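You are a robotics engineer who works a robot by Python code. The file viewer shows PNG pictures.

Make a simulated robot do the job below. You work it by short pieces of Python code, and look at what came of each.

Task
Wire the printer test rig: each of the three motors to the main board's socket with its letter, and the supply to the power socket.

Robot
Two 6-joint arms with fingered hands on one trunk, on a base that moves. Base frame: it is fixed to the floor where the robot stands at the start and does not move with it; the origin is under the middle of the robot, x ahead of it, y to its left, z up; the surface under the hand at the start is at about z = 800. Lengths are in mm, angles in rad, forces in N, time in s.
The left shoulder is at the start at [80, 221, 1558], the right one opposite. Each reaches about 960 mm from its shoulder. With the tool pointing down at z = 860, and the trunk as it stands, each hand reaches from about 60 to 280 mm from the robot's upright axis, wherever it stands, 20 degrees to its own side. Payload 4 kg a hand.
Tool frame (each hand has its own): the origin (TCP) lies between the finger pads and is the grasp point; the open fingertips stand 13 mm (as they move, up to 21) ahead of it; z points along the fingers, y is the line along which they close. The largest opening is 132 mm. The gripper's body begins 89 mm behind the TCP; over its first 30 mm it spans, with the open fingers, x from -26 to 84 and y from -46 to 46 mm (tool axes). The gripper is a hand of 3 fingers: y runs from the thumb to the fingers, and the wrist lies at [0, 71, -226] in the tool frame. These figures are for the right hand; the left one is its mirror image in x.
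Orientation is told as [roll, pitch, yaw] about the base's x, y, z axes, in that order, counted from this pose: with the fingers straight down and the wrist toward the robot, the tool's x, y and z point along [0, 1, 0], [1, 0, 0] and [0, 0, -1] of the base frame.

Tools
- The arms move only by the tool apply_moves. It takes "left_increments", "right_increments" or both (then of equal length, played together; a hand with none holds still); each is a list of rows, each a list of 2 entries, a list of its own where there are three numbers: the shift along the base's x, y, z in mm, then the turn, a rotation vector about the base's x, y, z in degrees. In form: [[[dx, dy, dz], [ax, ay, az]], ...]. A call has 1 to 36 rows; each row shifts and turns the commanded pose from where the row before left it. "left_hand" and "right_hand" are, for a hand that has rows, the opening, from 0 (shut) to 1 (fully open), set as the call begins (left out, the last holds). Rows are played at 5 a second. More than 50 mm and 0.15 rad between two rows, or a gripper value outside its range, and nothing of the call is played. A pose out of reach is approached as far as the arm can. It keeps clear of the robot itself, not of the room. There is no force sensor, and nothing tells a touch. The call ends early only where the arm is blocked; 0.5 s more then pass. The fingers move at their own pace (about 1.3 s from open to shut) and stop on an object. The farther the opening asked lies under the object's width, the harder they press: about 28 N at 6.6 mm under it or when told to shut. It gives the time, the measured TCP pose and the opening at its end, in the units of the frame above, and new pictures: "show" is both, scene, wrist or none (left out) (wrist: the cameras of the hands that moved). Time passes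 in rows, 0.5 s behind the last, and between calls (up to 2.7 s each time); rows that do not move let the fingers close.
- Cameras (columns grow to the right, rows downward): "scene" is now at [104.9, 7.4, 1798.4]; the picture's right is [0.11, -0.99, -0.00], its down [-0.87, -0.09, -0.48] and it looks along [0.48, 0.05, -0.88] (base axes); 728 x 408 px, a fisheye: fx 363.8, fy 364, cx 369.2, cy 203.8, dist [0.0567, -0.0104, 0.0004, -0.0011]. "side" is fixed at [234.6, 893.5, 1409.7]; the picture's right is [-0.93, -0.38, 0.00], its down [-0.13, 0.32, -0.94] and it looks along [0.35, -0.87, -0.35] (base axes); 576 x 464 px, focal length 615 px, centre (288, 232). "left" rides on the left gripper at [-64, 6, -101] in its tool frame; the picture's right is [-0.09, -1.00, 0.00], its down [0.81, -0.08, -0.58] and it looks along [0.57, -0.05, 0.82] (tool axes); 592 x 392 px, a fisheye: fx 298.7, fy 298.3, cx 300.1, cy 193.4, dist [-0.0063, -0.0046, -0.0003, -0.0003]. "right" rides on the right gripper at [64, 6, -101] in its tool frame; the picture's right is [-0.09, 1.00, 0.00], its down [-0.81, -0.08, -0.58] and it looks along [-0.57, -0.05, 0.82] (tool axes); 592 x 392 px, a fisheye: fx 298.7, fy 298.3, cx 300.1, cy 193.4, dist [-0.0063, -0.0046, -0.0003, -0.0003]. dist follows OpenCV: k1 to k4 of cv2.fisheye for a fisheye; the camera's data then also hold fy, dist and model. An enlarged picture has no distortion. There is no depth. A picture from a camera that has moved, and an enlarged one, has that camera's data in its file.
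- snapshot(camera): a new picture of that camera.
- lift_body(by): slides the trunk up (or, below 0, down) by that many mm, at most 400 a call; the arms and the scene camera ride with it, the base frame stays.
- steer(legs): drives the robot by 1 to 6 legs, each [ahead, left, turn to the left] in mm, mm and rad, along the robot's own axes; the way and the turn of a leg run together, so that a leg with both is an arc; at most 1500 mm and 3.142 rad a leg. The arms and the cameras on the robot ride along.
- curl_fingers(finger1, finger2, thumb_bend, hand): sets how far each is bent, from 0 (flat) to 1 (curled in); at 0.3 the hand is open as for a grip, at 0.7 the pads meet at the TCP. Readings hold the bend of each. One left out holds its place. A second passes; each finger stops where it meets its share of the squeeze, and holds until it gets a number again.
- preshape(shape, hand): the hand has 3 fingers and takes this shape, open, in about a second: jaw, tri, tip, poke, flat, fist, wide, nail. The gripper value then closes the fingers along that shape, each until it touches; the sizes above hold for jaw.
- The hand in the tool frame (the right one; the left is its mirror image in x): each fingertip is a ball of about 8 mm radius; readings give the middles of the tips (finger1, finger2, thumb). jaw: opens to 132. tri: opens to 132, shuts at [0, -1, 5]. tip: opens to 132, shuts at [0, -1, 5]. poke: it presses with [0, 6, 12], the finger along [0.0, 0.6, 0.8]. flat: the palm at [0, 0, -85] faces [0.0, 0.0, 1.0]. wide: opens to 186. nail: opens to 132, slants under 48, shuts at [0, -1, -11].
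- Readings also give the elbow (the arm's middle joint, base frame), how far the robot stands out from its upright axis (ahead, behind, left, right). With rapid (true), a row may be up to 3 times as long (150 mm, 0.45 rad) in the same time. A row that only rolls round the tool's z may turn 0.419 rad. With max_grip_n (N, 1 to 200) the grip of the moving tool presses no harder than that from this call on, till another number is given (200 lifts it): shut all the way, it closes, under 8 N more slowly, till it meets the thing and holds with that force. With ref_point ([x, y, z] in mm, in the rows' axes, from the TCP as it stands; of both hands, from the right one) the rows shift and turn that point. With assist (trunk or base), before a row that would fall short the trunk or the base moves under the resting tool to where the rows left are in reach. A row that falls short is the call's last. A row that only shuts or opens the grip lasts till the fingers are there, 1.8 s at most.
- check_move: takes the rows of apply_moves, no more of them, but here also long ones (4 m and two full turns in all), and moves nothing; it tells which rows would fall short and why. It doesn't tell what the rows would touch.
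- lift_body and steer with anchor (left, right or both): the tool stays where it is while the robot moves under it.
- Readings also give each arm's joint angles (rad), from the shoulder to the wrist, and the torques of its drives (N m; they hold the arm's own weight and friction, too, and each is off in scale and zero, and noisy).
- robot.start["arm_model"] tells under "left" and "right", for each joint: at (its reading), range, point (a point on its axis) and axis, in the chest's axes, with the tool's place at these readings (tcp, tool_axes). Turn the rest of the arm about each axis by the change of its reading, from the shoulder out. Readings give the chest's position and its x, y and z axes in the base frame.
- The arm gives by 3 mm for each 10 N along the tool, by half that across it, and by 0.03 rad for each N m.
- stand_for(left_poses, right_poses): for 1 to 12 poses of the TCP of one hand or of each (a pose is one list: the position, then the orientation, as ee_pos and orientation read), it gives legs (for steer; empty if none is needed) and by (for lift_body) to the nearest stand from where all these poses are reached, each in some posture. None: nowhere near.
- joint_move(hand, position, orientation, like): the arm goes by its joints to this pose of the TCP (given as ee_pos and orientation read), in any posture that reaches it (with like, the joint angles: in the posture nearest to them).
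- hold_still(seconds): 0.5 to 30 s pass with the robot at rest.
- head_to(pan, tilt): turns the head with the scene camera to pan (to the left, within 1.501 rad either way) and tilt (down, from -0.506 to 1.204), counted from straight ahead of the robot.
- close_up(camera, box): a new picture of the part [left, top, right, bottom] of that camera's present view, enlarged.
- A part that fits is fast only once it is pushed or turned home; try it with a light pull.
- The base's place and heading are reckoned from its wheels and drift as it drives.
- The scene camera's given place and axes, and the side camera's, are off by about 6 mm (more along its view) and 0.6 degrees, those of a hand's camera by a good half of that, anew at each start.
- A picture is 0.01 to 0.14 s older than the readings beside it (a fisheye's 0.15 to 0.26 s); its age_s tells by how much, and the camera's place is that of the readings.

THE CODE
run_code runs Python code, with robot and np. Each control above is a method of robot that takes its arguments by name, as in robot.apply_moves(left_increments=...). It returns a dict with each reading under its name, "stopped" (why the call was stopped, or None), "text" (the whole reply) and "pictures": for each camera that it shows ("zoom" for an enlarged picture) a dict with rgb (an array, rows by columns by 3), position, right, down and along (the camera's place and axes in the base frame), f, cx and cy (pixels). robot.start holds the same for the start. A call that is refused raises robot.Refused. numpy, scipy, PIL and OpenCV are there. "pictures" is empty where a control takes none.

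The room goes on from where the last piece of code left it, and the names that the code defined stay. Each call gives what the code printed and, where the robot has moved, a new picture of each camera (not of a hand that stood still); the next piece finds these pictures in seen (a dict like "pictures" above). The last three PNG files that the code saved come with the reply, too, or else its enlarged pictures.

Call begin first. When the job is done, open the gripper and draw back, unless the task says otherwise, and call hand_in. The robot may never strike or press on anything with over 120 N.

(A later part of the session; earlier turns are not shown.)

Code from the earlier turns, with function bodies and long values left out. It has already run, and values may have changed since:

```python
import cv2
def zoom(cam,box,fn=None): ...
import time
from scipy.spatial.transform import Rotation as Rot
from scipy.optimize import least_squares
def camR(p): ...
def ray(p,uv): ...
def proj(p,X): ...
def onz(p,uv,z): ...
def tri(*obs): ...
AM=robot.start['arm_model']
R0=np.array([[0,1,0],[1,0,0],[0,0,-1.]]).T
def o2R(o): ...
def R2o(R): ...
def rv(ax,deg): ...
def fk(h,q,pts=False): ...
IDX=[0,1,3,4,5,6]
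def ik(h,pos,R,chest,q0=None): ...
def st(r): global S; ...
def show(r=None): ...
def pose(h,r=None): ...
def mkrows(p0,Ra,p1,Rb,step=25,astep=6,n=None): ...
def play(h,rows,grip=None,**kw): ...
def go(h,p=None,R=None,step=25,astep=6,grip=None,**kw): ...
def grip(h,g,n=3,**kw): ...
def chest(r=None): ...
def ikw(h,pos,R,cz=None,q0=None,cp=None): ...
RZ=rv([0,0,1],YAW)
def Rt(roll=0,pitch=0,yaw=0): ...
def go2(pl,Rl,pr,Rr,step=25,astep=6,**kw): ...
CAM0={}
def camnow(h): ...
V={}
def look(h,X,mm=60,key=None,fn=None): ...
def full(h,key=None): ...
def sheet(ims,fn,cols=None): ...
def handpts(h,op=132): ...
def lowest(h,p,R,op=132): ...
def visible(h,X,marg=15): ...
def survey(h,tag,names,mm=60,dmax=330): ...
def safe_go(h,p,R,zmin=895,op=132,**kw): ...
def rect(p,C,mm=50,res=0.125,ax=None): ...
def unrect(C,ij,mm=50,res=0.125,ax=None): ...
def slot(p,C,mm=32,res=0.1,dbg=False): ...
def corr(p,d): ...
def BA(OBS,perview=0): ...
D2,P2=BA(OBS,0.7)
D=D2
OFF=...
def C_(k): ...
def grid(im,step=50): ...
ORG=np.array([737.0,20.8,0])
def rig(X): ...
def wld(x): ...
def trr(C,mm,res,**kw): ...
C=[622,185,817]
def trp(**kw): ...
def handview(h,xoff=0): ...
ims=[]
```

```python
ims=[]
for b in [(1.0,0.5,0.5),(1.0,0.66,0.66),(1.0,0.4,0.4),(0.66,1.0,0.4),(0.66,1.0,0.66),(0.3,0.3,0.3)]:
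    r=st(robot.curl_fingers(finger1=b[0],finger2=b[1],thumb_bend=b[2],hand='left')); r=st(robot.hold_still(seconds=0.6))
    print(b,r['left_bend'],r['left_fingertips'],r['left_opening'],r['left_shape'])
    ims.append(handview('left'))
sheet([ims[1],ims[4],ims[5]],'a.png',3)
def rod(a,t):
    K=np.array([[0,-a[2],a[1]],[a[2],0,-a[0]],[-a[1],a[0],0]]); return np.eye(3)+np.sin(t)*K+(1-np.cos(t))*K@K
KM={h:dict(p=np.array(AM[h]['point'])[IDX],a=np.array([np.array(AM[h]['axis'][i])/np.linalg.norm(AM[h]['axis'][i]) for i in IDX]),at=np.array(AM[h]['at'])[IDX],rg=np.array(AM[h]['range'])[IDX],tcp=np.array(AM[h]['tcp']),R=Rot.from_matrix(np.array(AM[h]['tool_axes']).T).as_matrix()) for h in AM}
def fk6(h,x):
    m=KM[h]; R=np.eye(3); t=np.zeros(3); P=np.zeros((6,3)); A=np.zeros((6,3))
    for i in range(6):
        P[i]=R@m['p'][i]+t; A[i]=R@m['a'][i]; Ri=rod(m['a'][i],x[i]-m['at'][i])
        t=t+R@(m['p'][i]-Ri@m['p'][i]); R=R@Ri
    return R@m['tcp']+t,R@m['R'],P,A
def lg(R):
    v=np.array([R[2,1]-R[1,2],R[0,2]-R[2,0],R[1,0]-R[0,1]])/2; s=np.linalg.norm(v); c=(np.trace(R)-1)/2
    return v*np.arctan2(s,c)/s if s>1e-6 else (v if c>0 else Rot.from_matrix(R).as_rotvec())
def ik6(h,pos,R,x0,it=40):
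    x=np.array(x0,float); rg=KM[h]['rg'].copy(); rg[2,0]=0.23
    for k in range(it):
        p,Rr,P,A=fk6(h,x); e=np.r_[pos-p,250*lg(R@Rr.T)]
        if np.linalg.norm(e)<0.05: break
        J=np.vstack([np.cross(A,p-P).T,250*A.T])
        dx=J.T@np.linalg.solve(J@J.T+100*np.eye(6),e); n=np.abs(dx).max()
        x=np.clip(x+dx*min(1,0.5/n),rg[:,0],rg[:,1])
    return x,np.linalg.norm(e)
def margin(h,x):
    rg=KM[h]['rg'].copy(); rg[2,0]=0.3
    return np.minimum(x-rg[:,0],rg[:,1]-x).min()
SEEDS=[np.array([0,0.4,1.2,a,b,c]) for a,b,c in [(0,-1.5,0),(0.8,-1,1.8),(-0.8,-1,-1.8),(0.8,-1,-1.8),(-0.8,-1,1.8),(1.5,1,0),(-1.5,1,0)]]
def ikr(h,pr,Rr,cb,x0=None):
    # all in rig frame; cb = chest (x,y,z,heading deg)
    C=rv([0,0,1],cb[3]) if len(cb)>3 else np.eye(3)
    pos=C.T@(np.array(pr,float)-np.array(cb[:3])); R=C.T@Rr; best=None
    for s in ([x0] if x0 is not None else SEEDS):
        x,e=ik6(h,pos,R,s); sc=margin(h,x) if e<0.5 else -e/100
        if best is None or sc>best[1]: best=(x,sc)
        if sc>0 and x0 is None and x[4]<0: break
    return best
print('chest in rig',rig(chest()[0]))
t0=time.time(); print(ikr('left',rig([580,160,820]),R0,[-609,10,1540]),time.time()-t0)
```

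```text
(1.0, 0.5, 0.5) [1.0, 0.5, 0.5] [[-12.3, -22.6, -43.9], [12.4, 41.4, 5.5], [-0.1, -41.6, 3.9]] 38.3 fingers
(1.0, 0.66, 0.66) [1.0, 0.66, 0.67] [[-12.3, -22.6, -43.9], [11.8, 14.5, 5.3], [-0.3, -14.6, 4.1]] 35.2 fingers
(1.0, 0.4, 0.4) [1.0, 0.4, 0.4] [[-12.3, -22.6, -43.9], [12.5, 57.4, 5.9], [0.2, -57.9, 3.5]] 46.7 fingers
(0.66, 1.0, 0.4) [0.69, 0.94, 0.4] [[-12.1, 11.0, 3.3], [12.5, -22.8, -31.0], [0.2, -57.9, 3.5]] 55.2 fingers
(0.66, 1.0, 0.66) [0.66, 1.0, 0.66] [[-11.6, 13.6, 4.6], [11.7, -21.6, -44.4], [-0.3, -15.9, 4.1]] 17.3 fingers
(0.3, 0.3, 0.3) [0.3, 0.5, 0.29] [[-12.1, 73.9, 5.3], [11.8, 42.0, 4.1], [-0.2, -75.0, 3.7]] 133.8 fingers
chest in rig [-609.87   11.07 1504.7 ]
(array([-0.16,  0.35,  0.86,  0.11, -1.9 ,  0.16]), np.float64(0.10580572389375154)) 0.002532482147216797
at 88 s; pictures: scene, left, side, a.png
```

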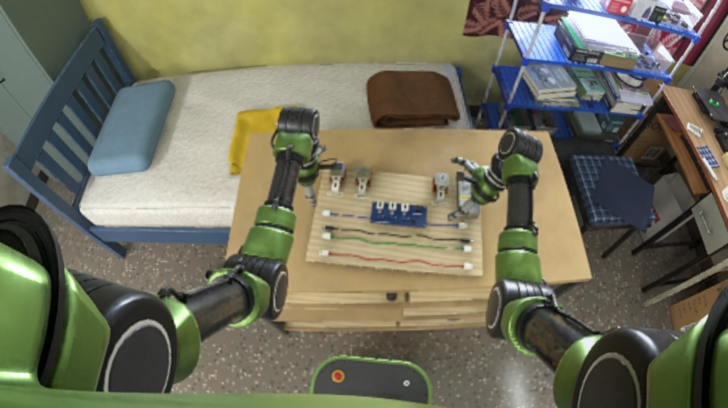

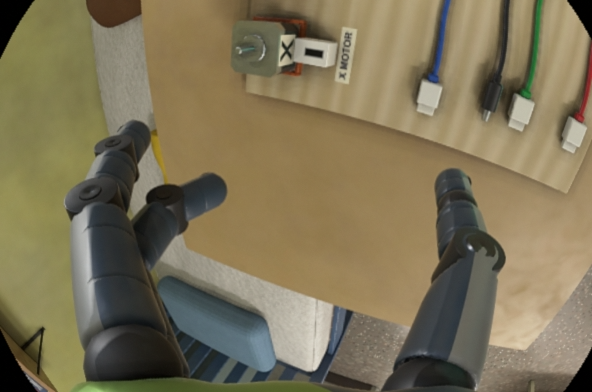

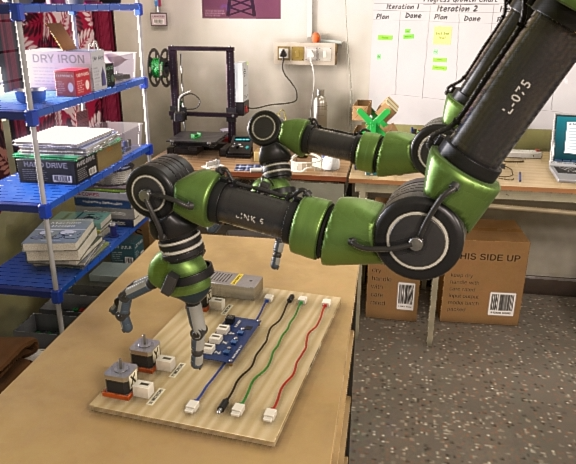

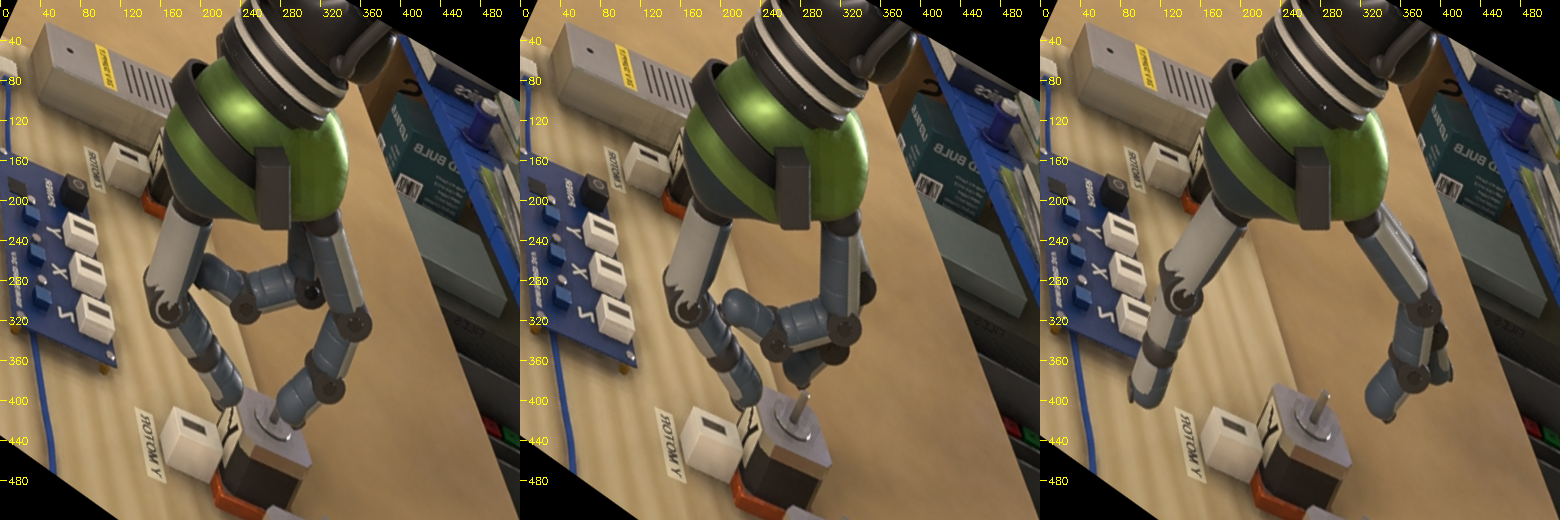

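```python
SOCK=dict(mX=np.array([53.0,175.0,831.7]),mY=np.array([52.6,94.8,831.7]),mZ=np.array([51.5,-140.0,831.5]),bZ=np.array([0.2,35.9,832]),bX=np.array([0,0,832.]),bY=np.array([-0.2,-35.9,832]),bP=np.array([0,-74.1,834.1]),sup=np.array([8.6,-222.8,841.9]))
X_,Y_,Z_=np.eye(3)
def gframe(h,fing,d):
    # grasp frame in the tool frame, for a thing d thick
    if fing==0: return np.array([0,0,5.]),np.eye(3)
    s=(1 if h=='right' else -1)*(1 if fing==1 else -1)
    L=d+16-2; dy=np.sqrt(L*L-144); y=np.array([12*s,dy,0])/L
    return np.array([6.*s,-0.4,5.]),np.array([np.cross(y,Z_),y,Z_]).T
def toolpose(h,fing,d,c,yg,zg):
    m,G=gframe(h,fing,d); yg=np.array(yg,float); zg=np.array(zg,float)
    R=np.array([np.cross(yg,zg),yg,zg]).T@G.T
    return np.array(c,float)-R@m,R
def sd_(t): return np.sin(np.radians(t))
def cd_(t): return np.cos(np.radians(t))
HS=list(range(1250,1581,30))
def hs(h,p,R,cx=-590,cy=10):
    return ''.join('#' if s>0.1 else ('+' if s>0 else '.') for s in [ikr(h,p,R,[cx,cy,z])[1] for z in HS])
print(HS)
print('across t')
for h in ['right']:
  for sg in [-1,1]:
    for fing in [0,1,2]:
      for th in ([0,15,30] if fing==0 else [30,45,60,75]):
        if sg==1 and th>30: continue
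        print(h,sg,fing,th,*[n+':'+hs(h,*toolpose(h,fing,10,SOCK[n]+[0,0,12],sg*Y_,[sd_(th),0,-cd_(th)])) for n in ['mX','mY','bX','mZ','sup']])
print('across w')
for h in ['right']:
  for sg in [1,-1]:
    for fing in [1,2]:
      for th in [-60,-45,-30,30,45,60]:
        print(h,sg,fing,th,*[n+':'+hs(h,*toolpose(h,fing,16,c,sg*X_,[0,sd_(th),-cd_(th)])) for n,c in [('gl',[-109,175,820]),('bX',[0,0,844]),('gr',[-110,-222,820]),('sup',[8,-222,855])]])
print('G1 picks')
for n,c in [('rl',[-163,175,825]),('gl',[-109,175,825]),('bl',[-36,190,825]),('br',[-38,-205,825]),('gr',[-110,-222,825]),('rr',[-163,-222,825])]:
    print(n,hs('left',c,R0),hs('right',c,R0))
```

```text
[1250, 1280, 1310, 1340, 1370, 1400, 1430, 1460, 1490, 1520, 1550, 1580]
across t
right -1 0 0 mX:#####....... mY:#######..... bX:###########. mZ:#########... sup:..+########.
right -1 0 15 mX:########.... mY:#########... bX:############ mZ:###########. sup:+###########
right -1 0 30 mX:#########... mY:##########+. bX:############ mZ:############ sup:############
right -1 1 30 mX:#########... mY:###########. bX:############ mZ:############ sup:############
right -1 1 45 mX:######+##... mY:##########.. bX:############ mZ:############ sup:############
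right -1 1 60 mX:#+#####+.... mY:#########... bX:########+##. mZ:###########. sup:###########+
right -1 1 75 mX:######...... mY:#######..... bX:###+#####... mZ:#########... sup:##########..
right -1 2 30 mX:########.... mY:##########.. bX:############ mZ:############ sup:.++#########
right -1 2 45 mX:#########... mY:###########. bX:############ mZ:############ sup:############
right -1 2 60 mX:#########... mY:##########.. bX:############ mZ:############ sup:############
right -1 2 75 mX:########.... mY:#########... bX:###########. mZ:###########. sup:############
right 1 0 0 mX:............ mY:++.......... bX:....+###+... mZ:.++#####+... sup:.++########.
right 1 0 15 mX:##.......... mY:++####...... bX:..++######.. mZ:+##########. sup:############
right 1 0 30 mX:####........ mY:#######..... bX:+##########. mZ:############ sup:############
right 1 1 30 mX:.+##........ mY:..+####..... bX:....+######. mZ:.++########. sup:.+##########
right 1 2 30 mX:######...... mY:########.... bX:###########+ mZ:############ sup:############
across w
right 1 1 -60 gl:............ bX:............ gr:.......+.... sup:............
right 1 1 -45 gl:............ bX:............ gr:........+#.. sup:......+.....
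right 1 1 -30 gl:..+......... bX:....+....... gr:.........##. sup:.......+....
right 1 1 30 gl:+++#####+... bX:......+..... gr:.........+.. sup:............
right 1 1 45 gl:+#######.... bX:.....+...... gr:............ sup:............
right 1 1 60 gl:######...... bX:............ gr:............ sup:............
right 1 2 -60 gl:............ bX:............ gr:............ sup:............
right 1 2 -45 gl:............ bX:............ gr:............ sup:............
right 1 2 -30 gl:............ bX:............ gr:.........+.. sup:............
right 1 2 30 gl:.....+##+... bX:......+#.... gr:.........##. sup:.......+....
right 1 2 45 gl:...++####... bX:......#..... gr:........+#.. sup:......+.....
right 1 2 60 gl:..+#####.... bX:.....+...... gr:.......+.... sup:............
right -1 1 -60 gl:............ bX:##.......... gr:#########... sup:#######.....
right -1 1 -45 gl:............ bX:#####....... gr:###########. sup:#########...
right -1 1 -30 gl:####........ bX:#######..... gr:############ sup:###########.
right -1 1 30 gl:############ bX:############ gr:######+++### sup:########++##
right -1 1 45 gl:############ bX:############ gr:####++####+# sup:######+###+.
right -1 1 60 gl:###########. bX:########+#.. gr:###+####+##. sup:####++##+...
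right -1 2 -60 gl:............ bX:####+....... gr:####+###+##. sup:#####+####..
right -1 2 -45 gl:####........ bX:#####+##.... gr:#####++###+# sup:#######+###+
right -1 2 -30 gl:#######..... bX:#######+##.. gr:########++## sup:##########+#
right -1 2 30 gl:######++#+## bX:###+#######+ gr:############ sup:###########.
right -1 2 45 gl:#++##+#####. bX:#+########.. gr:###########. sup:#########...
right -1 2 60 gl:#########... bX:########.... gr:#########... sup:#######.....
G1 picks
rl ..........+# ......+#....
gl .........+## .....+......
bl ........+... .+..........
br ............ ........+...
gr ..++........ .........+##
rr ....+#...... ..........+#
at 88 s; pictures: none, as the robot has not moved
```

```python
HS=list(range(1400,1586,15)); print(HS)
def hs(h,p,R,cx=-590,cy=10,hd=0):
    return ''.join('#' if s>0.08 else ('+' if s>0 else '.') for s in [ikr(h,p,R,[cx,cy,z,hd])[1] for z in HS])
PL=dict(rl=[-163,175,825],gl=[-109,175,825],kl=[-83,174,825],bl=[-36,190,825],br=[-38,-205,825],kr=[-85,-218,825],gr=[-110,-222,825],rr=[-163,-222,825])
for cx in [-610,-565]:
  for pit in [0,-4]:
    print(cx,pit,*[n+':'+hs('left' if n[1]=='l' else 'right',c,rv(Y_,pit)@R0,cx,-10) for n,c in PL.items()])
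print('hand-over, A left / B right; rot = how far the nose is turned down; yaw of the whole')
HS=list(range(1300,1586,25)); print(HS)
def handover(hA,c,rot,yaw,th,fing,pit=0):
    s=1 if hA=='left' else -1; hB='right' if s==1 else 'left'
    Q=rv(Z_,yaw*s)@rv(Y_,pit)@rv(X_,-rot*s)
    RA=Q@R0; pA=np.array(c,float)-RA@[0,0,8.]
    pB,RB=toolpose(hB,fing,10,np.array(c)+Q@[0,-3*s,0],Q@-Z_,Q@[sd_(th),s*cd_(th),0])
    return (pA,RA),(pB,RB)
for c in [[-100,50,900],[-60,120,880]]:
  for rot in [45,70,90]:
    for yaw in [0,25,45]:
        for pit in [0,-20]:
            A,B=handover('left',c,rot,yaw,50,1,pit); A,B2=handover('left',c,rot,yaw,50,2,pit)
            print(c,rot,yaw,pit,hs('left',*A,-565,-10),hs('right',*B,-565,-10),hs('right',*B2,-565,-10))
```

```text
[1400, 1415, 1430, 1445, 1460, 1475, 1490, 1505, 1520, 1535, 1550, 1565, 1580]
-610 0 rl:.........++## gl:........+###. kl:.......+##... bl:....+#....... br:....+#+...... kr:.......+##... gr:........+###. rr:.........++##
-610 -4 rl:........++### gl:.......++#### kl:......++###.. bl:....++##..... br:....++##..... kr:......++###+. gr:.......++#### rr:.........+###
-565 0 rl:..........++# gl:.........+### kl:........++### bl:.......+##... br:.......+##... kr:........++### gr:.........+### rr:..........++#
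-565 -4 rl:.........++## gl:........++### kl:........+#### bl:......++###.. br:......++###.. kr:........+#### gr:........++### rr:.........++##
hand-over, A left / B right; rot = how far the nose is turned down; yaw of the whole
[1300, 1325, 1350, 1375, 1400, 1425, 1450, 1475, 1500, 1525, 1550, 1575]
[-100, 50, 900] 45 0 0 ...........+ #########+++ ############
[-100, 50, 900] 45 0 -20 ........+### ##########.. ############
[-100, 50, 900] 45 25 0 .......++### ############ ############
[-100, 50, 900] 45 25 -20 ...+######## ##########.. ############
[-100, 50, 900] 45 45 0 +########### ############ ############
[-100, 50, 900] 45 45 -20 ############ #########... ##########..
[-100, 50, 900] 70 0 0 ............ ############ ############
[-100, 50, 900] 70 0 -20 .........+#. #####+###### ############
[-100, 50, 900] 70 25 0 .....+++#### ############ ############
[-100, 50, 900] 70 25 -20 .+++######## ############ ############
[-100, 50, 900] 70 45 0 ############ ############ ############
[-100, 50, 900] 70 45 -20 ############ ###########. ############
[-100, 50, 900] 90 0 0 ............ ###+##+##### ############
[-100, 50, 900] 90 0 -20 .......+.... ############ ############
[-100, 50, 900] 90 25 0 ......+++... ############ ############
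[-100, 50, 900] 90 25 -20 ..++++####.. ############ ############
[-100, 50, 900] 90 45 0 ###########. ############ ############
[-100, 50, 900] 90 45 -20 ############ ############ ############
[-60, 120, 880] 45 0 0 ..........#. #####++####. ############
[-60, 120, 880] 45 0 -20 ........+### ########.... ###########.
[-60, 120, 880] 45 25 0 ........++## ###########. ###########.
[-60, 120, 880] 45 25 -20 ....++###### ########.... ##########..
[-60, 120, 880] 45 45 0 ..++######## #########+.. #########...
[-60, 120, 880] 45 45 -20 ############ #######..... ########....
[-60, 120, 880] 70 0 0 ............ ############ ############
[-60, 120, 880] 70 0 -20 ........#... #######+##.. ############
[-60, 120, 880] 70 25 0 ........+#.. ############ ############
[-60, 120, 880] 70 25 -20 ....++###### ##########.. ############
[-60, 120, 880] 70 45 0 ############ ############ ############
[-60, 120, 880] 70 45 -20 ############ #########... ###########.
[-60, 120, 880] 90 0 0 ............ #+###+###### ############
[-60, 120, 880] 90 0 -20 ............ ##########+. ############
[-60, 120, 880] 90 25 0 ............ ############ ############
[-60, 120, 880] 90 25 -20 ......+#.... ###########. ############
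[-60, 120, 880] 90 45 0 #########... ############ ############
[-60, 120, 880] 90 45 -20 ##########.. ###########. ############
at 88 s; pictures: none, as the robot has not moved
```

```python
MN={'left':np.array([-64.3,6.0,-100.8]),'right':np.array([64.3,6.0,-100.8])}
def toolcam(p,h=None,dt=None):
    # the picture's camera expressed in its own tool frame
    h=h or p['h']; Rn=CAM0[h]['R']; q=dict(p); Rc=Rn@Rot.from_rotvec(D[h][3:]).as_matrix()
    q.update(position=(MN[h]+Rn@D[h][:3]) if dt is None else dt,right=Rc[:,0],down=Rc[:,1],along=Rc[:,2]); return q
def samp(im,uv):
    uv=np.asarray(uv,np.float32); sh=uv.shape[:-1]; u=uv.reshape(-1,1,2)-0.5
    out=[cv2.remap(im,np.ascontiguousarray(u[i:i+30000,:,0]),np.ascontiguousarray(u[i:i+30000,:,1]),cv2.INTER_LINEAR,borderMode=cv2.BORDER_REPLICATE) for i in range(0,len(u),30000)]
    return np.concatenate(out).reshape(sh+im.shape[2:])
def ballring(c,X,r,ang,dirv):
    v=X-c['position']; d=np.linalg.norm(v); v=v/d; e1=dirv-v*(dirv@v); e1/=np.linalg.norm(e1); e2=np.cross(v,e1)
    return X-v*r*r/d+np.sqrt(1-r*r/d/d)*r*(np.cos(ang)[:,None]*e1+np.sin(ang)[:,None]*e2)
TIPD={'left':[],'right':[]}
def tipcal(h):
    ims=[]
    for g in [0.55,0.35,0.2]:
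        r=grip(h,g,n=4); r=st(robot.hold_still(seconds=0.6)); T=np.array(r[h+'_fingertips']); T[:,0]=np.round(T[:,0]/12)*12
        t,R=pose(h); row=[]
        for i in range(3):
            p=look(h,t+R@T[i],34); c=toolcam(p); im=p['rgb'].astype(np.float32)
            ang=np.radians(np.arange(-75,76,5)); dv=np.array([0,-0.7 if i<2 else 0.5,0.7]); rr=np.arange(5,12,0.05)
            uv=np.array([proj(c,ballring(c,T[i],x,ang,dv)) for x in rr]); s=samp(im,uv); f=s[...,0]-s[...,2]
            gr=np.gradient(cv2.GaussianBlur(f,(1,0),0.01,sigmaY=2),axis=0); k=gr.argmax(0); e=uv[k,np.arange(len(ang))]
            TIPD[h].append((p,T[i],e,gr.max(0))); o=p['rgb'].copy()
            for u in e: cv2.circle(o,tuple(int(x) for x in u),4,(255,0,0),-1)
            for u in proj(c,ballring(c,T[i],8,ang,dv)): cv2.circle(o,tuple(int(x) for x in u),3,(0,255,0),-1)
            ims.append(cv2.resize(o,(200,200)))
    return ims
st(robot.preshape(shape='jaw',hand='left'))
go('left',[720,290,950],Rt(0,-25)); go('right',[790,-290,945],Rt(0,-28))
sheet(tipcal('left')+tipcal('right'),'a.png',6)
```

```text
go right err [ 1.1 -0.3 -3.1] 0.1780616545007173
at 106 s; pictures: scene, right, left, side, a.png
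```

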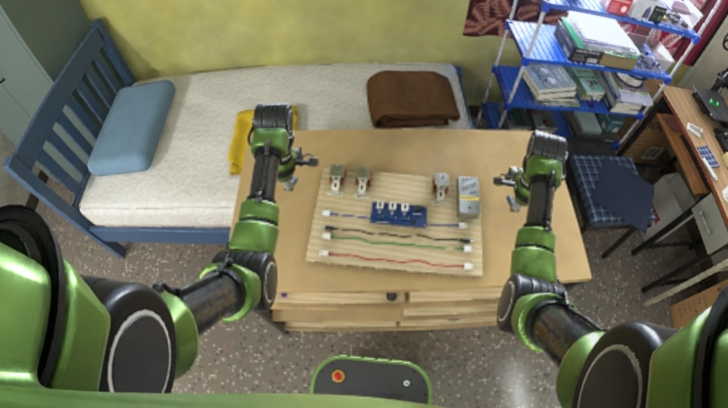

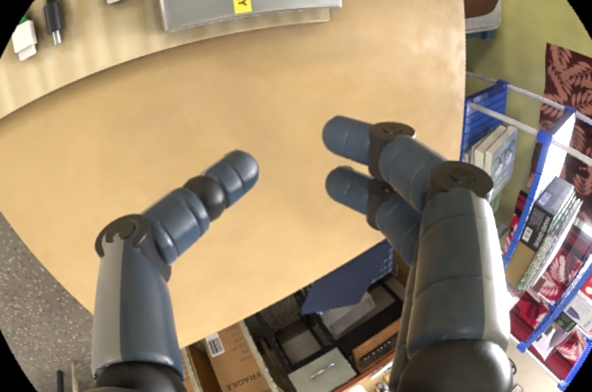

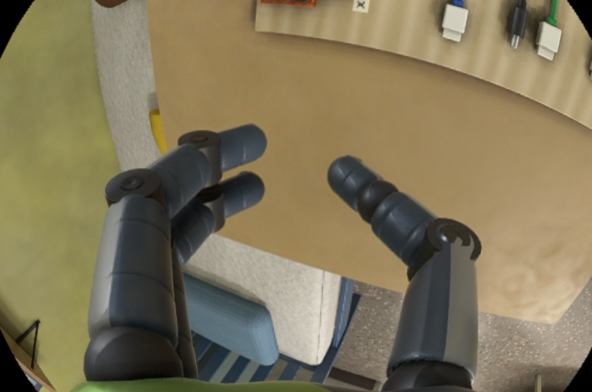

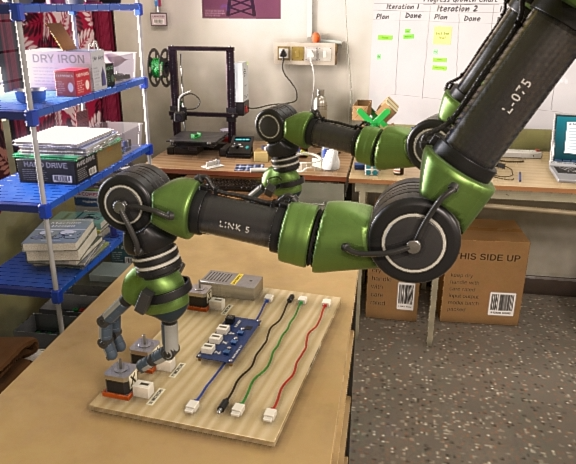

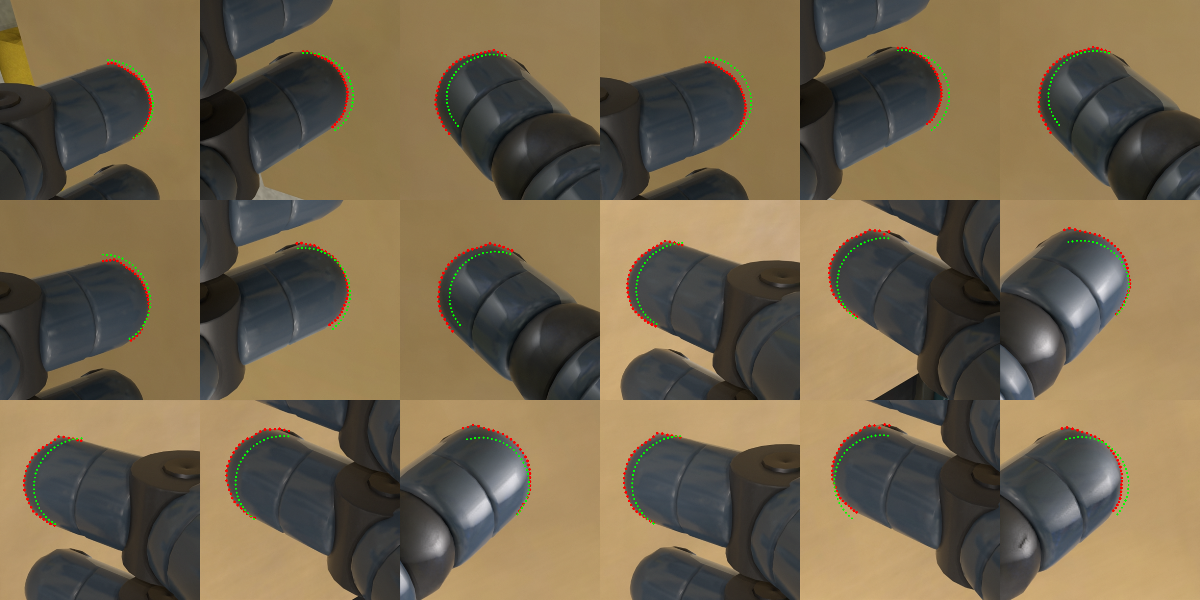

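```python
CT={}
for h in ['left','right']:
    t0_=MN[h]+CAM0[h]['R']@D[h][:3]
    def f(x):
        r=[]
        for j,(p,T,e,w) in enumerate(TIPD[h]):
            c=toolcam(p,dt=x[:3]); Tj=T+np.r_[0,x[5+2*j:7+2*j]]
            for u in e[::2]:
                o,d=ray(c,u); r.append((np.linalg.norm(np.cross(Tj-o,d))-(x[3] if j%3<2 else x[4]))/0.25)
        return np.r_[r,(x[:3]-t0_)/1.0,x[5:]/0.5]
    s=least_squares(f,np.r_[t0_,8,8.5,np.zeros(18)],loss='soft_l1'); print(h,t0_,s.x[:5],np.sqrt(np.diag(np.linalg.inv(s.jac.T@s.jac)))[:5]); CT[h]=s.x[:3]
for h in CT: D[h]=np.r_[CAM0[h]['R'].T@(CT[h]-MN[h]),D[h][3:]]
print(D)
go2([720,290,975],Rt(0,-30),[790,-290,975],Rt(0,-32))
st(robot.steer(legs=[[42,-15,0]])); show()
```

```text
left [ -64.03    5.01 -103.79] [ -64.76    4.22 -104.19    8.01    9.1 ] [0.32 0.22 0.64 0.1  0.1 ]
right [ 59.8    8.32 -99.95] [  59.81    9.64 -101.76    7.96    9.14] [0.33 0.22 0.69 0.08 0.12]
{'left': array([ 1.82,  1.71, -2.94,  0.  , -0.  , -0.  ]), 'right': array([ 4.04,  3.94,  1.59,  0.01, -0.  ,  0.  ])}
left [759.9, 281.3, 975.2] [  0.11 -30.42   6.59] 25.8 jaw [0.077, 0.312, 0.0, 1.504, -0.016, -1.984, -0.08]
right [832.2, -301.2, 975.3] [ -0.11 -32.2    6.7 ] 27.1 jaw [0.213, 0.325, 0.0, 1.484, -0.033, -1.939, -0.223]
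chest [171.8, -49.7, 1504.6] base [169.5, -48.4, 0.118] t 108.5
at 108 s; pictures: scene, right, left, side
```

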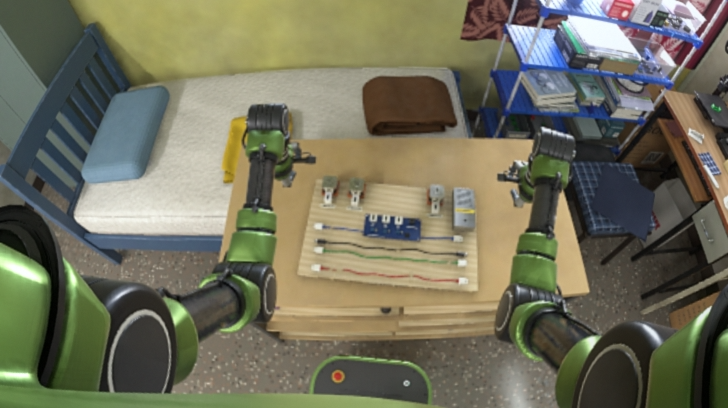

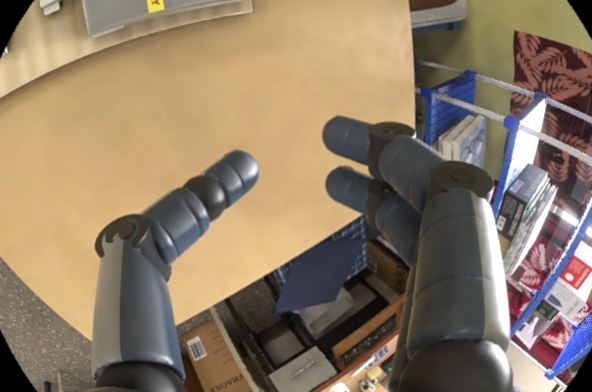

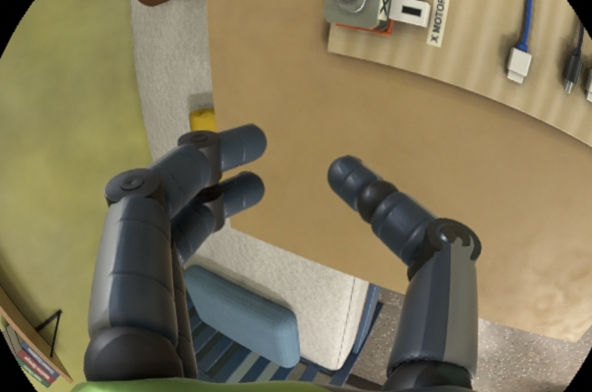

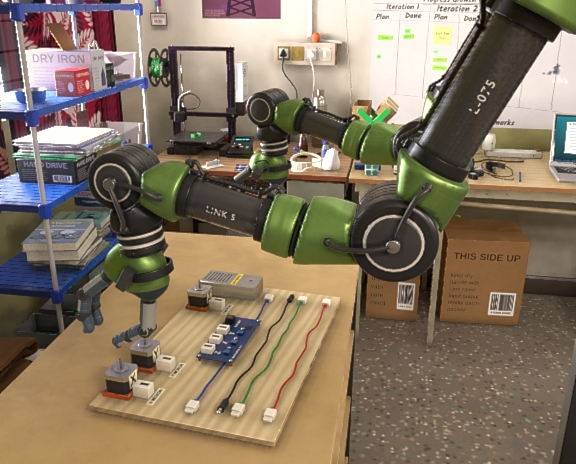

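```python
ORG1=ORG.copy(); RZ1=RZ.copy()
def torig(p,off=None,O=None,Q=None):
    O=ORG if O is None else O; Q=RZ if Q is None else Q
    c=corr(p,D[p['h']]) if p['h'] in D else dict(p)
    c['position']=(c['position']-O)@Q+(0 if off is None else off)
    for k in ['right','down','along']: c[k]=c[k]@Q
    U,_,Vt=np.linalg.svd(camR(c)); Rn=U@Vt; c.update(right=Rn[:,0],down=Rn[:,1],along=Rn[:,2])
    return c
def rrect(c,C,hw,hh,res):
    nu=int(round(2*hw/res)); nv=int(round(2*hh/res))
    u=(np.arange(nu)-(nu-1)/2)*res; v=(np.arange(nv)-(nv-1)/2)*res
    X=np.array(C,float)-u[None,:,None]*Y_-v[:,None,None]*X_
    uv=proj(c,X.reshape(-1,3)).reshape(nv,nu,2).astype(np.float32)-0.5
    return cv2.remap(c['rgb'],uv[...,0],uv[...,1],cv2.INTER_LINEAR)
def gray(im): return im.astype(np.float32).mean(2)
LM={}
def addlm(n,k,C,hw,hh):
    c=torig(V[k],np.array(OFF[k.split('_')[0]])); LM[n]=dict(C=np.array(C,float),hw=hw,hh=hh,im=rrect(c,C,hw,hh,0.1))
for n,k in [('mX','L1_mX'),('mY','L1_mY'),('mZ','R1_mZ'),('bZ','L2_bZ'),('bX','L2_bX'),('bY','R3_bY')]: addlm(n,k,SOCK[n],6,9.4)
addlm('bP','R3_bP',SOCK['bP'],6,6); addlm('sup','R1_sup',SOCK['sup'],6,6)
for n,k,y in [('labX','L1_labX',175.2),('labY','L1_labY',95),('labZ','R1_labZ',-140)]:
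    addlm(n+'a',k,[34,y+10.5,811.3],11,5); addlm(n+'b',k,[34,y-10.5,811.3],11,5)
addlm('pow','R1_pow',[-16,-74,820.7],15,5); addlm('pcb','L2_pcb',[-50,32,820.7],15,4)
addlm('tZ','L2_bZ',[-18,36,820.7],7,6.5); addlm('tX','L2_bX',[-18,0,820.7],7,6.5); addlm('tY','R3_bY',[-18,-36,820.7],7,6.5)
addlm('slab','R1_sup',[40,-210,841.9],13,5.5)
sheet([l['im'] for l in LM.values()],'a.png',5)
def match(c,n,srch=4,thr=0.8):
    l=LM[n]; d=np.linalg.norm(l['C']-c['position']); pix=d/c['f']; res=0.1 if pix<0.25 else 0.2
    uv=proj(c,l['C']); H,W=c['rgb'].shape[:2]
    if (l['C']-c['position'])@c['along']<=0 or not(0<uv[0]<W and 0<uv[1]<H): return None
    T=gray(l['im']); sl=abs((l['C']-c['position'])[2])/d
    if sl<0.25: return None
    T=cv2.GaussianBlur(T,(0,0),max(0.5,0.6*pix/0.1/np.sqrt(sl)))
    if res==0.2: T=cv2.resize(T,None,fx=.5,fy=.5,interpolation=cv2.INTER_AREA)
    I=gray(rrect(c,l['C'],l['hw']+srch,l['hh']+srch,res)); m=cv2.matchTemplate(I,T,cv2.TM_CCOEFF_NORMED)
    j,i=np.unravel_index(m.argmax(),m.shape)
    if m[j,i]<thr or i in(0,m.shape[1]-1) or j in (0,m.shape[0]-1): return None
    di=0.5*(m[j,i-1]-m[j,i+1])/(m[j,i-1]-2*m[j,i]+m[j,i+1]); dj=0.5*(m[j-1,i]-m[j+1,i])/(m[j-1,i]-2*m[j,i]+m[j+1,i])
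    X=l['C']-(i+di-(m.shape[1]-1)/2)*res*Y_-(j+dj-(m.shape[0]-1)/2)*res*X_
    return X,m[j,i]
OB=[]
for k in V:
    tag=k.split('_')[0]
    if tag not in OFF or '_' not in k: continue
    c=torig(V[k],np.array(OFF[tag]))
    for n in LM:
        m=match(c,n,3,0.93)
        if m: OB.append((k,n,proj(c,m[0])))
names=list(LM); tags=list(OFF); print(len(OB),{n:sum(o[1]==n for o in OB) for n in LM})
CC={k:torig(V[k]) for k in {o[0] for o in OB}}
def f(x):
    r=[]; L=x[:3*len(names)].reshape(-1,3); O=x[3*len(names):-6].reshape(-1,3); dr=x[-6:].reshape(2,3)
    for k,n,uv in OB:
        c=corr(CC[k],np.r_[0,0,0,dr[int(k[0]=='R')]]); c['position']=c['position']+O[tags.index(k.split('_')[0])]; X=L[names.index(n)]
        r+=list((proj(c,X)-uv)/c['f']*np.linalg.norm(X-c['position'])/0.05)
    return np.r_[r,O.ravel()/0.7,dr.ravel()/0.005,(L-np.array([LM[n]['C'] for n in names])).ravel()/5]
s=least_squares(f,np.r_[np.ravel([LM[n]['C'] for n in names]),np.zeros(3*len(tags)+6)],loss='soft_l1',max_nfev=25)
print('rms',0.05*np.sqrt((s.fun[:2*len(OB)]**2).mean())); LB=s.x[:3*len(names)].reshape(-1,3)
for n,l in zip(names,LB): print(n,l,l-LM[n]['C'])
print(s.x[3*len(names):-6].reshape(-1,3),np.degrees(s.x[-6:])); sBA=s
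```

```text
165 {'mX': 7, 'mY': 9, 'mZ': 5, 'bZ': 10, 'bX': 11, 'bY': 12, 'bP': 7, 'sup': 4, 'labXa': 12, 'labXb': 10, 'labYa': 13, 'labYb': 1, 'labZa': 10, 'labZb': 1, 'pow': 10, 'pcb': 5, 'tZ': 9, 'tX': 11, 'tY': 15, 'slab': 3}
rms 0.9612318421270942
mX [ 53.  175.  831.7] [-0.  0. -0.]
mY [ 52.6  94.8 831.7] [0. 0. 0.]
mZ [  51.5 -140.   831.5] [-0. -0. -0.]
bZ [  0.2  35.9 832. ] [0. 0. 0.]
bX [  0.   0. 832.] [0. 0. 0.]
bY [ -0.2 -35.9 832. ] [-0. -0. -0.]
bP [ -0.  -74.1 834.1] [-0.  0.  0.]
sup [   8.6 -222.8  841.9] [-0. -0.  0.]
labXa [ 34.  185.7 811.3] [0. 0. 0.]
labXb [ 34.  164.7 811.3] [0. 0. 0.]
labYa [ 34.  105.5 811.3] [0. 0. 0.]
labYb [ 34.   84.5 811.3] [-0.  0. -0.]
labZa [  34.  -129.5  811.3] [-0. -0. -0.]
labZb [  34.  -150.5  811.3] [-0. -0. -0.]
pow [-16.  -74.  820.7] [-0. -0. -0.]
pcb [-50.   32.  820.7] [ 0. -0.  0.]
tZ [-18.   36.  820.7] [0. 0. 0.]
tX [-18.    0.  820.7] [0. 0. 0.]
tY [-18.  -36.  820.7] [-0. -0.  0.]
slab [  40.  -210.   841.9] [-0. -0.  0.]
[[-0.    0.   -0.  ]
 [ 0.   -0.    0.  ]
 [ 0.    0.   -0.  ]
 [-0.    0.01  0.  ]
 [-0.    0.   -0.  ]
 [ 0.   -0.01  0.  ]
 [ 0.    0.    0.  ]
 [ 0.   -0.01 -0.  ]
 [ 0.    0.   -0.  ]
 [-0.01  0.   -0.  ]] [-0.05 -0.08 -0.13  0.   -0.07  0.1 ]
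at 108 s; pictures: a.png
```

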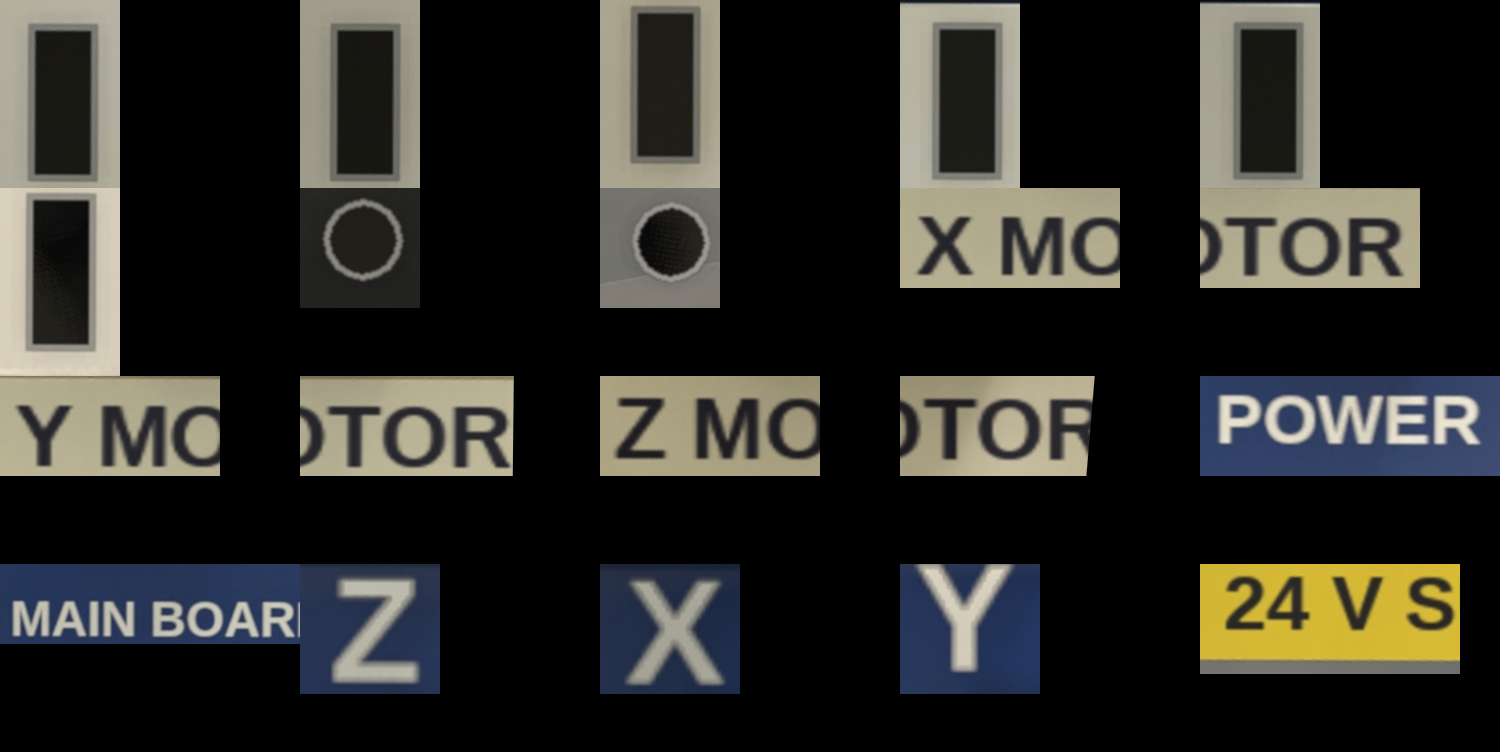

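```python
SRC={'mX':'L1_mX','mY':'L1_mY','mZ':'R1_mZ','bZ':'L2_bZ','bX':'L2_bX','bY':'L2_bY','bP':'R3_bP','sup':'R2_sup'}
def center_off(n,im):
    g=cv2.GaussianBlur(gray(im),(0,0),1)
    if n in('bP','sup'):
        best=None; yy,xx=np.mgrid[:g.shape[0],:g.shape[1]]
        def ff(x):
            a=np.linspace(0,2*np.pi,90,endpoint=False); rr=np.arange(25,48,0.25)
            s=samp(g,np.stack([x[0]+.5+rr[:,None]*np.cos(a),x[1]+.5+rr[:,None]*np.sin(a)],-1)); k=np.gradient(s,axis=0).argmax(0); r=rr[k]
            A=np.c_[np.cos(a),np.sin(a),np.ones(90)]; c=np.linalg.lstsq(A,r,rcond=None)[0]; return x+c[:2],c[2]
        m=(g<np.percentile(g,20)+8) if n=='sup' else (g>g.max()*0.7); x=np.array([xx[m].mean(),yy[m].mean()])
        for _ in range(3): x,r=ff(x)
        print(n,'hole radius',r*0.1)
    else:
        m=(g<0.4*np.percentile(g,85)).astype(np.uint8); _,lab,stt,cen=cv2.connectedComponentsWithStats(m); x=cen[1+stt[1:,4].argmax()]
    return -(x[0]-(g.shape[1]-1)/2)*0.1*Y_-(x[1]-(g.shape[0]-1)/2)*0.1*X_
def remake():
    for n,k in SRC.items():
        addlm(n,k,LM[n]['C'],LM[n]['hw'],LM[n]['hh']); addlm(n,k,LM[n]['C']+center_off(n,LM[n]['im']),LM[n]['hw'],LM[n]['hh'])
    for n,k,x,y in [('labX','L1_labX',33.5,175.2),('labY','L2_labY',33.5,95),('labZ','R2_labZ',33.5,-140)]:
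        addlm(n+'a',k,[x,y+10.5,811.3],10.5,4.6); addlm(n+'b',k,[x,y-10,811.3],10.5,4.6)
remake()
def runBA():
    global OB,names,tags,CC
    OB=[]
    for k in V:
        tag=k.split('_')[0]
        if tag not in OFF or '_' not in k: continue
        c=torig(V[k],np.array(OFF[tag]))
        for n in LM:
            m=match(c,n,3,0.95)
            if m: OB.append((k,n,proj(c,m[0])))
    names=list(LM); tags=list(OFF); print(len(OB),{n:sum(o[1]==n for o in OB) for n in LM})
    CC={k:torig(V[k]) for k in {o[0] for o in OB}}
    x0=np.r_[np.ravel([LM[n]['C'] for n in names]),np.zeros(3*len(tags)+6)]; sc_=np.r_[np.ones(len(x0)-6),np.ones(6)*0.005]
    s=least_squares(lambda y:f(x0+y*sc_),np.zeros(len(x0)),method='lm'); 
    s=least_squares(lambda y:f(x0+y*sc_),s.x,loss='soft_l1',max_nfev=15); x=x0+s.x*sc_
    print('rms',0.05*np.sqrt((s.fun[:2*len(OB)]**2).mean()),'med',0.05*np.median(np.abs(s.fun[:2*len(OB)])))
    return x[:3*len(names)].reshape(-1,3),x[3*len(names):-6].reshape(-1,3),x[-6:]
LB,O_,dr=runBA()
for n,l in zip(names,LB): print(n,l,l-LM[n]['C'])
print(O_,np.degrees(dr))
sheet([l['im'] for l in LM.values()],'a.png',5)
```

```text
bP hole radius 3.298333333333335
sup hole radius 3.301944444444447
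173 {'mX': 7, 'mY': 10, 'mZ': 5, 'bZ': 10, 'bX': 11, 'bY': 12, 'bP': 7, 'sup': 4, 'labXa': 12, 'labXb': 10, 'labYa': 12, 'labYb': 7, 'labZa': 10, 'labZb': 6, 'pow': 9, 'pcb': 5, 'tZ': 9, 'tX': 10, 'tY': 14, 'slab': 3}
rms 0.03213717143318945 med 0.01711232548807966
mX [ 52.17 174.25 833.33] [ 0.03 -0.45  1.63]
mY [ 51.97  94.34 832.95] [0.25 0.07 1.25]
mZ [  51.55 -140.6   831.73] [-0.85 -0.05  0.23]
bZ [ -0.11  35.51 832.71] [0.41 0.37 0.71]
bX [ -0.2   -0.46 832.6 ] [0.5  0.39 0.6 ]
bY [ -0.28 -36.46 832.45] [0.49 0.39 0.45]
bP [ -0.35 -74.43 835.15] [-1.15 -0.01  1.05]
sup [   8.37 -223.71  843.28] [-1.2   1.61  1.38]
labXa [ 33.67 185.1  813.3 ] [ 0.17 -0.6   2.  ]
labXb [ 33.71 164.77 813.2 ] [ 0.21 -0.43  1.9 ]
labYa [ 33.53 105.58 812.91] [0.03 0.08 1.61]
labYb [ 33.57  85.19 812.83] [0.07 0.19 1.53]
labZa [  32.25 -129.13  811.69] [-1.25  0.37  0.39]
labZb [  32.32 -149.53  811.52] [-1.18  0.47  0.22]
pow [-16.88 -74.36 821.72] [-0.88 -0.36  1.02]
pcb [-49.53  32.43 822.27] [0.47 0.43 1.57]
tZ [-17.68  36.41 822.27] [0.32 0.41 1.57]
tX [-17.6    0.58 822.22] [0.4  0.58 1.52]
tY [-19.03 -36.49 822.03] [-1.03 -0.49  1.33]
slab [  39.04 -209.86  843.21] [-0.96  0.14  1.31]
[[-0.06  0.26  0.09]
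 [ 1.12 -0.3  -0.34]
 [ 1.25  0.75 -0.29]
 [ 0.64  1.03  0.12]
 [-0.62  0.13  1.73]
 [ 0.07 -0.32  1.92]
 [-0.49 -0.2   0.32]
 [ 0.13 -1.58 -1.28]
 [-0.26 -0.37 -1.15]
 [-1.26  0.21 -0.62]] [-0.01 -0.03 -0.06  0.13 -0.08 -0.09]
at 108 s; pictures: a.png
```

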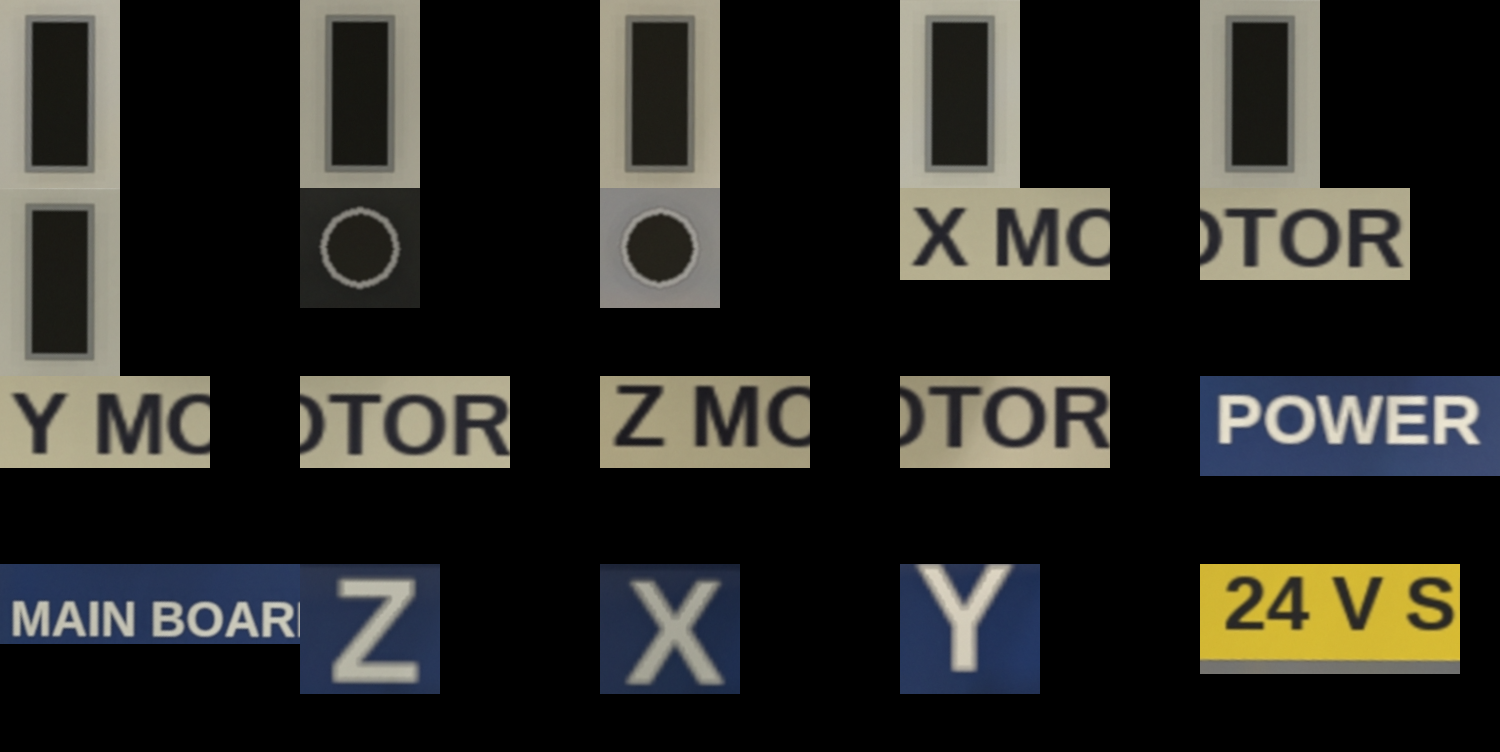

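```python
LBd=dict(zip(names,LB))
def ff(x):
    Q=Rot.from_rotvec(x[:3]).as_matrix(); L={n:Q@(v-[0,0,830])+[0,0,830]+x[3:6] for n,v in LBd.items()}
    r=[L[n][2]-832.1 for n in ['mX','mY','mZ','bZ','bX','bY']]+[L[n][2]-x[6] for n in names if n[:3]=='lab']+[L[n][2]-x[7] for n in ['pow','pcb','tZ','tX','tY']]
    r+=[L[n][0] for n in ['bZ','bX','bY','bP']]+[L[n][0]-x[8] for n in ['mX','mY','mZ']]+[L['bX'][1]]
    ff.L=L; return np.array(r)
s=least_squares(ff,np.r_[np.zeros(6),812,821,52]); ff(s.x); print(np.degrees(s.x[:3]),s.x[3:],s.fun)
for n in names: LM[n]['C']=ff.L[n]
for n in SOCK: SOCK[n]=LM[n]['C'].copy(); print(n,SOCK[n])
D0={h:D[h].copy() for h in D}
def g(x):
    r=[]; O=x[16:].reshape(-1,3); Q=rv(Z_,x[12])
    for k,n,uv in OB:
        i=int(k[0]=='R'); c=corr(CC[k],np.r_[x[6*i:6*i+3],x[6*i+3:6*i+6]*0.005]); c['position']=c['position']+O[tags.index(k.split('_')[0])]; X=Q@LM[n]['C']+x[13:16]
        r+=list((proj(c,X)-uv)/c['f']*np.linalg.norm(X-c['position'])/0.06)
    return np.r_[r,O.ravel()/0.7,x[0:3]/0.5,x[6:9]/0.5,x[3:6],x[9:12]]
s=least_squares(g,np.zeros(16+3*len(tags)),method='lm'); x=s.x
print('rms',0.06*np.sqrt((s.fun[:2*len(OB)]**2).mean()),x[:3],np.degrees(x[3:6]*.005),x[6:9],np.degrees(x[9:12]*.005),x[12:16]); print(x[16:].reshape(-1,3))
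```

```text
[-0.3  -0.11  0.11] [  0.2    0.45  -0.47 811.94 821.62  52.01] [-0.04 -0.   -0.01 -0.04  0.03  0.06 -0.    0.01  0.02  0.04 -0.   -0.06 -0.03 -0.09 -0.05  0.08  0.09  0.02  0.   -0.01 -0.01  0.01 -0.03  0.01 -0.  ]
mX [ 52.02 174.81 832.06]
mY [ 51.98  94.91 832.1 ]
mZ [  52.02 -140.04  832.09]
bZ [  0.02  35.98 832.06]
bX [  0.    -0.   832.13]
bY [ -0.01 -36.   832.16]
bP [ -0.01 -73.96 835.06]
sup [   8.99 -223.18  843.97]
rms 0.03931139998144896 [-0.6   0.31  0.26] [ 0.28  0.05 -0.09] [-0.5   0.09  0.06] [-0.14  0.06 -0.12] [-0.17 -0.02 -1.27  0.41]
[[-0.21 -0.07 -0.67]
 [ 1.06 -0.41 -1.12]
 [ 0.81  0.55 -0.66]
 [ 0.7   1.04 -0.04]
 [-0.88 -0.2   1.08]
 [-0.24 -0.33  1.86]
 [-0.44  0.16  1.28]
 [ 0.67 -1.26 -0.58]
 [-0.52 -0.08 -0.82]
 [-0.95  0.61 -0.33]]
at 108 s; pictures: none, as the robot has not moved
```

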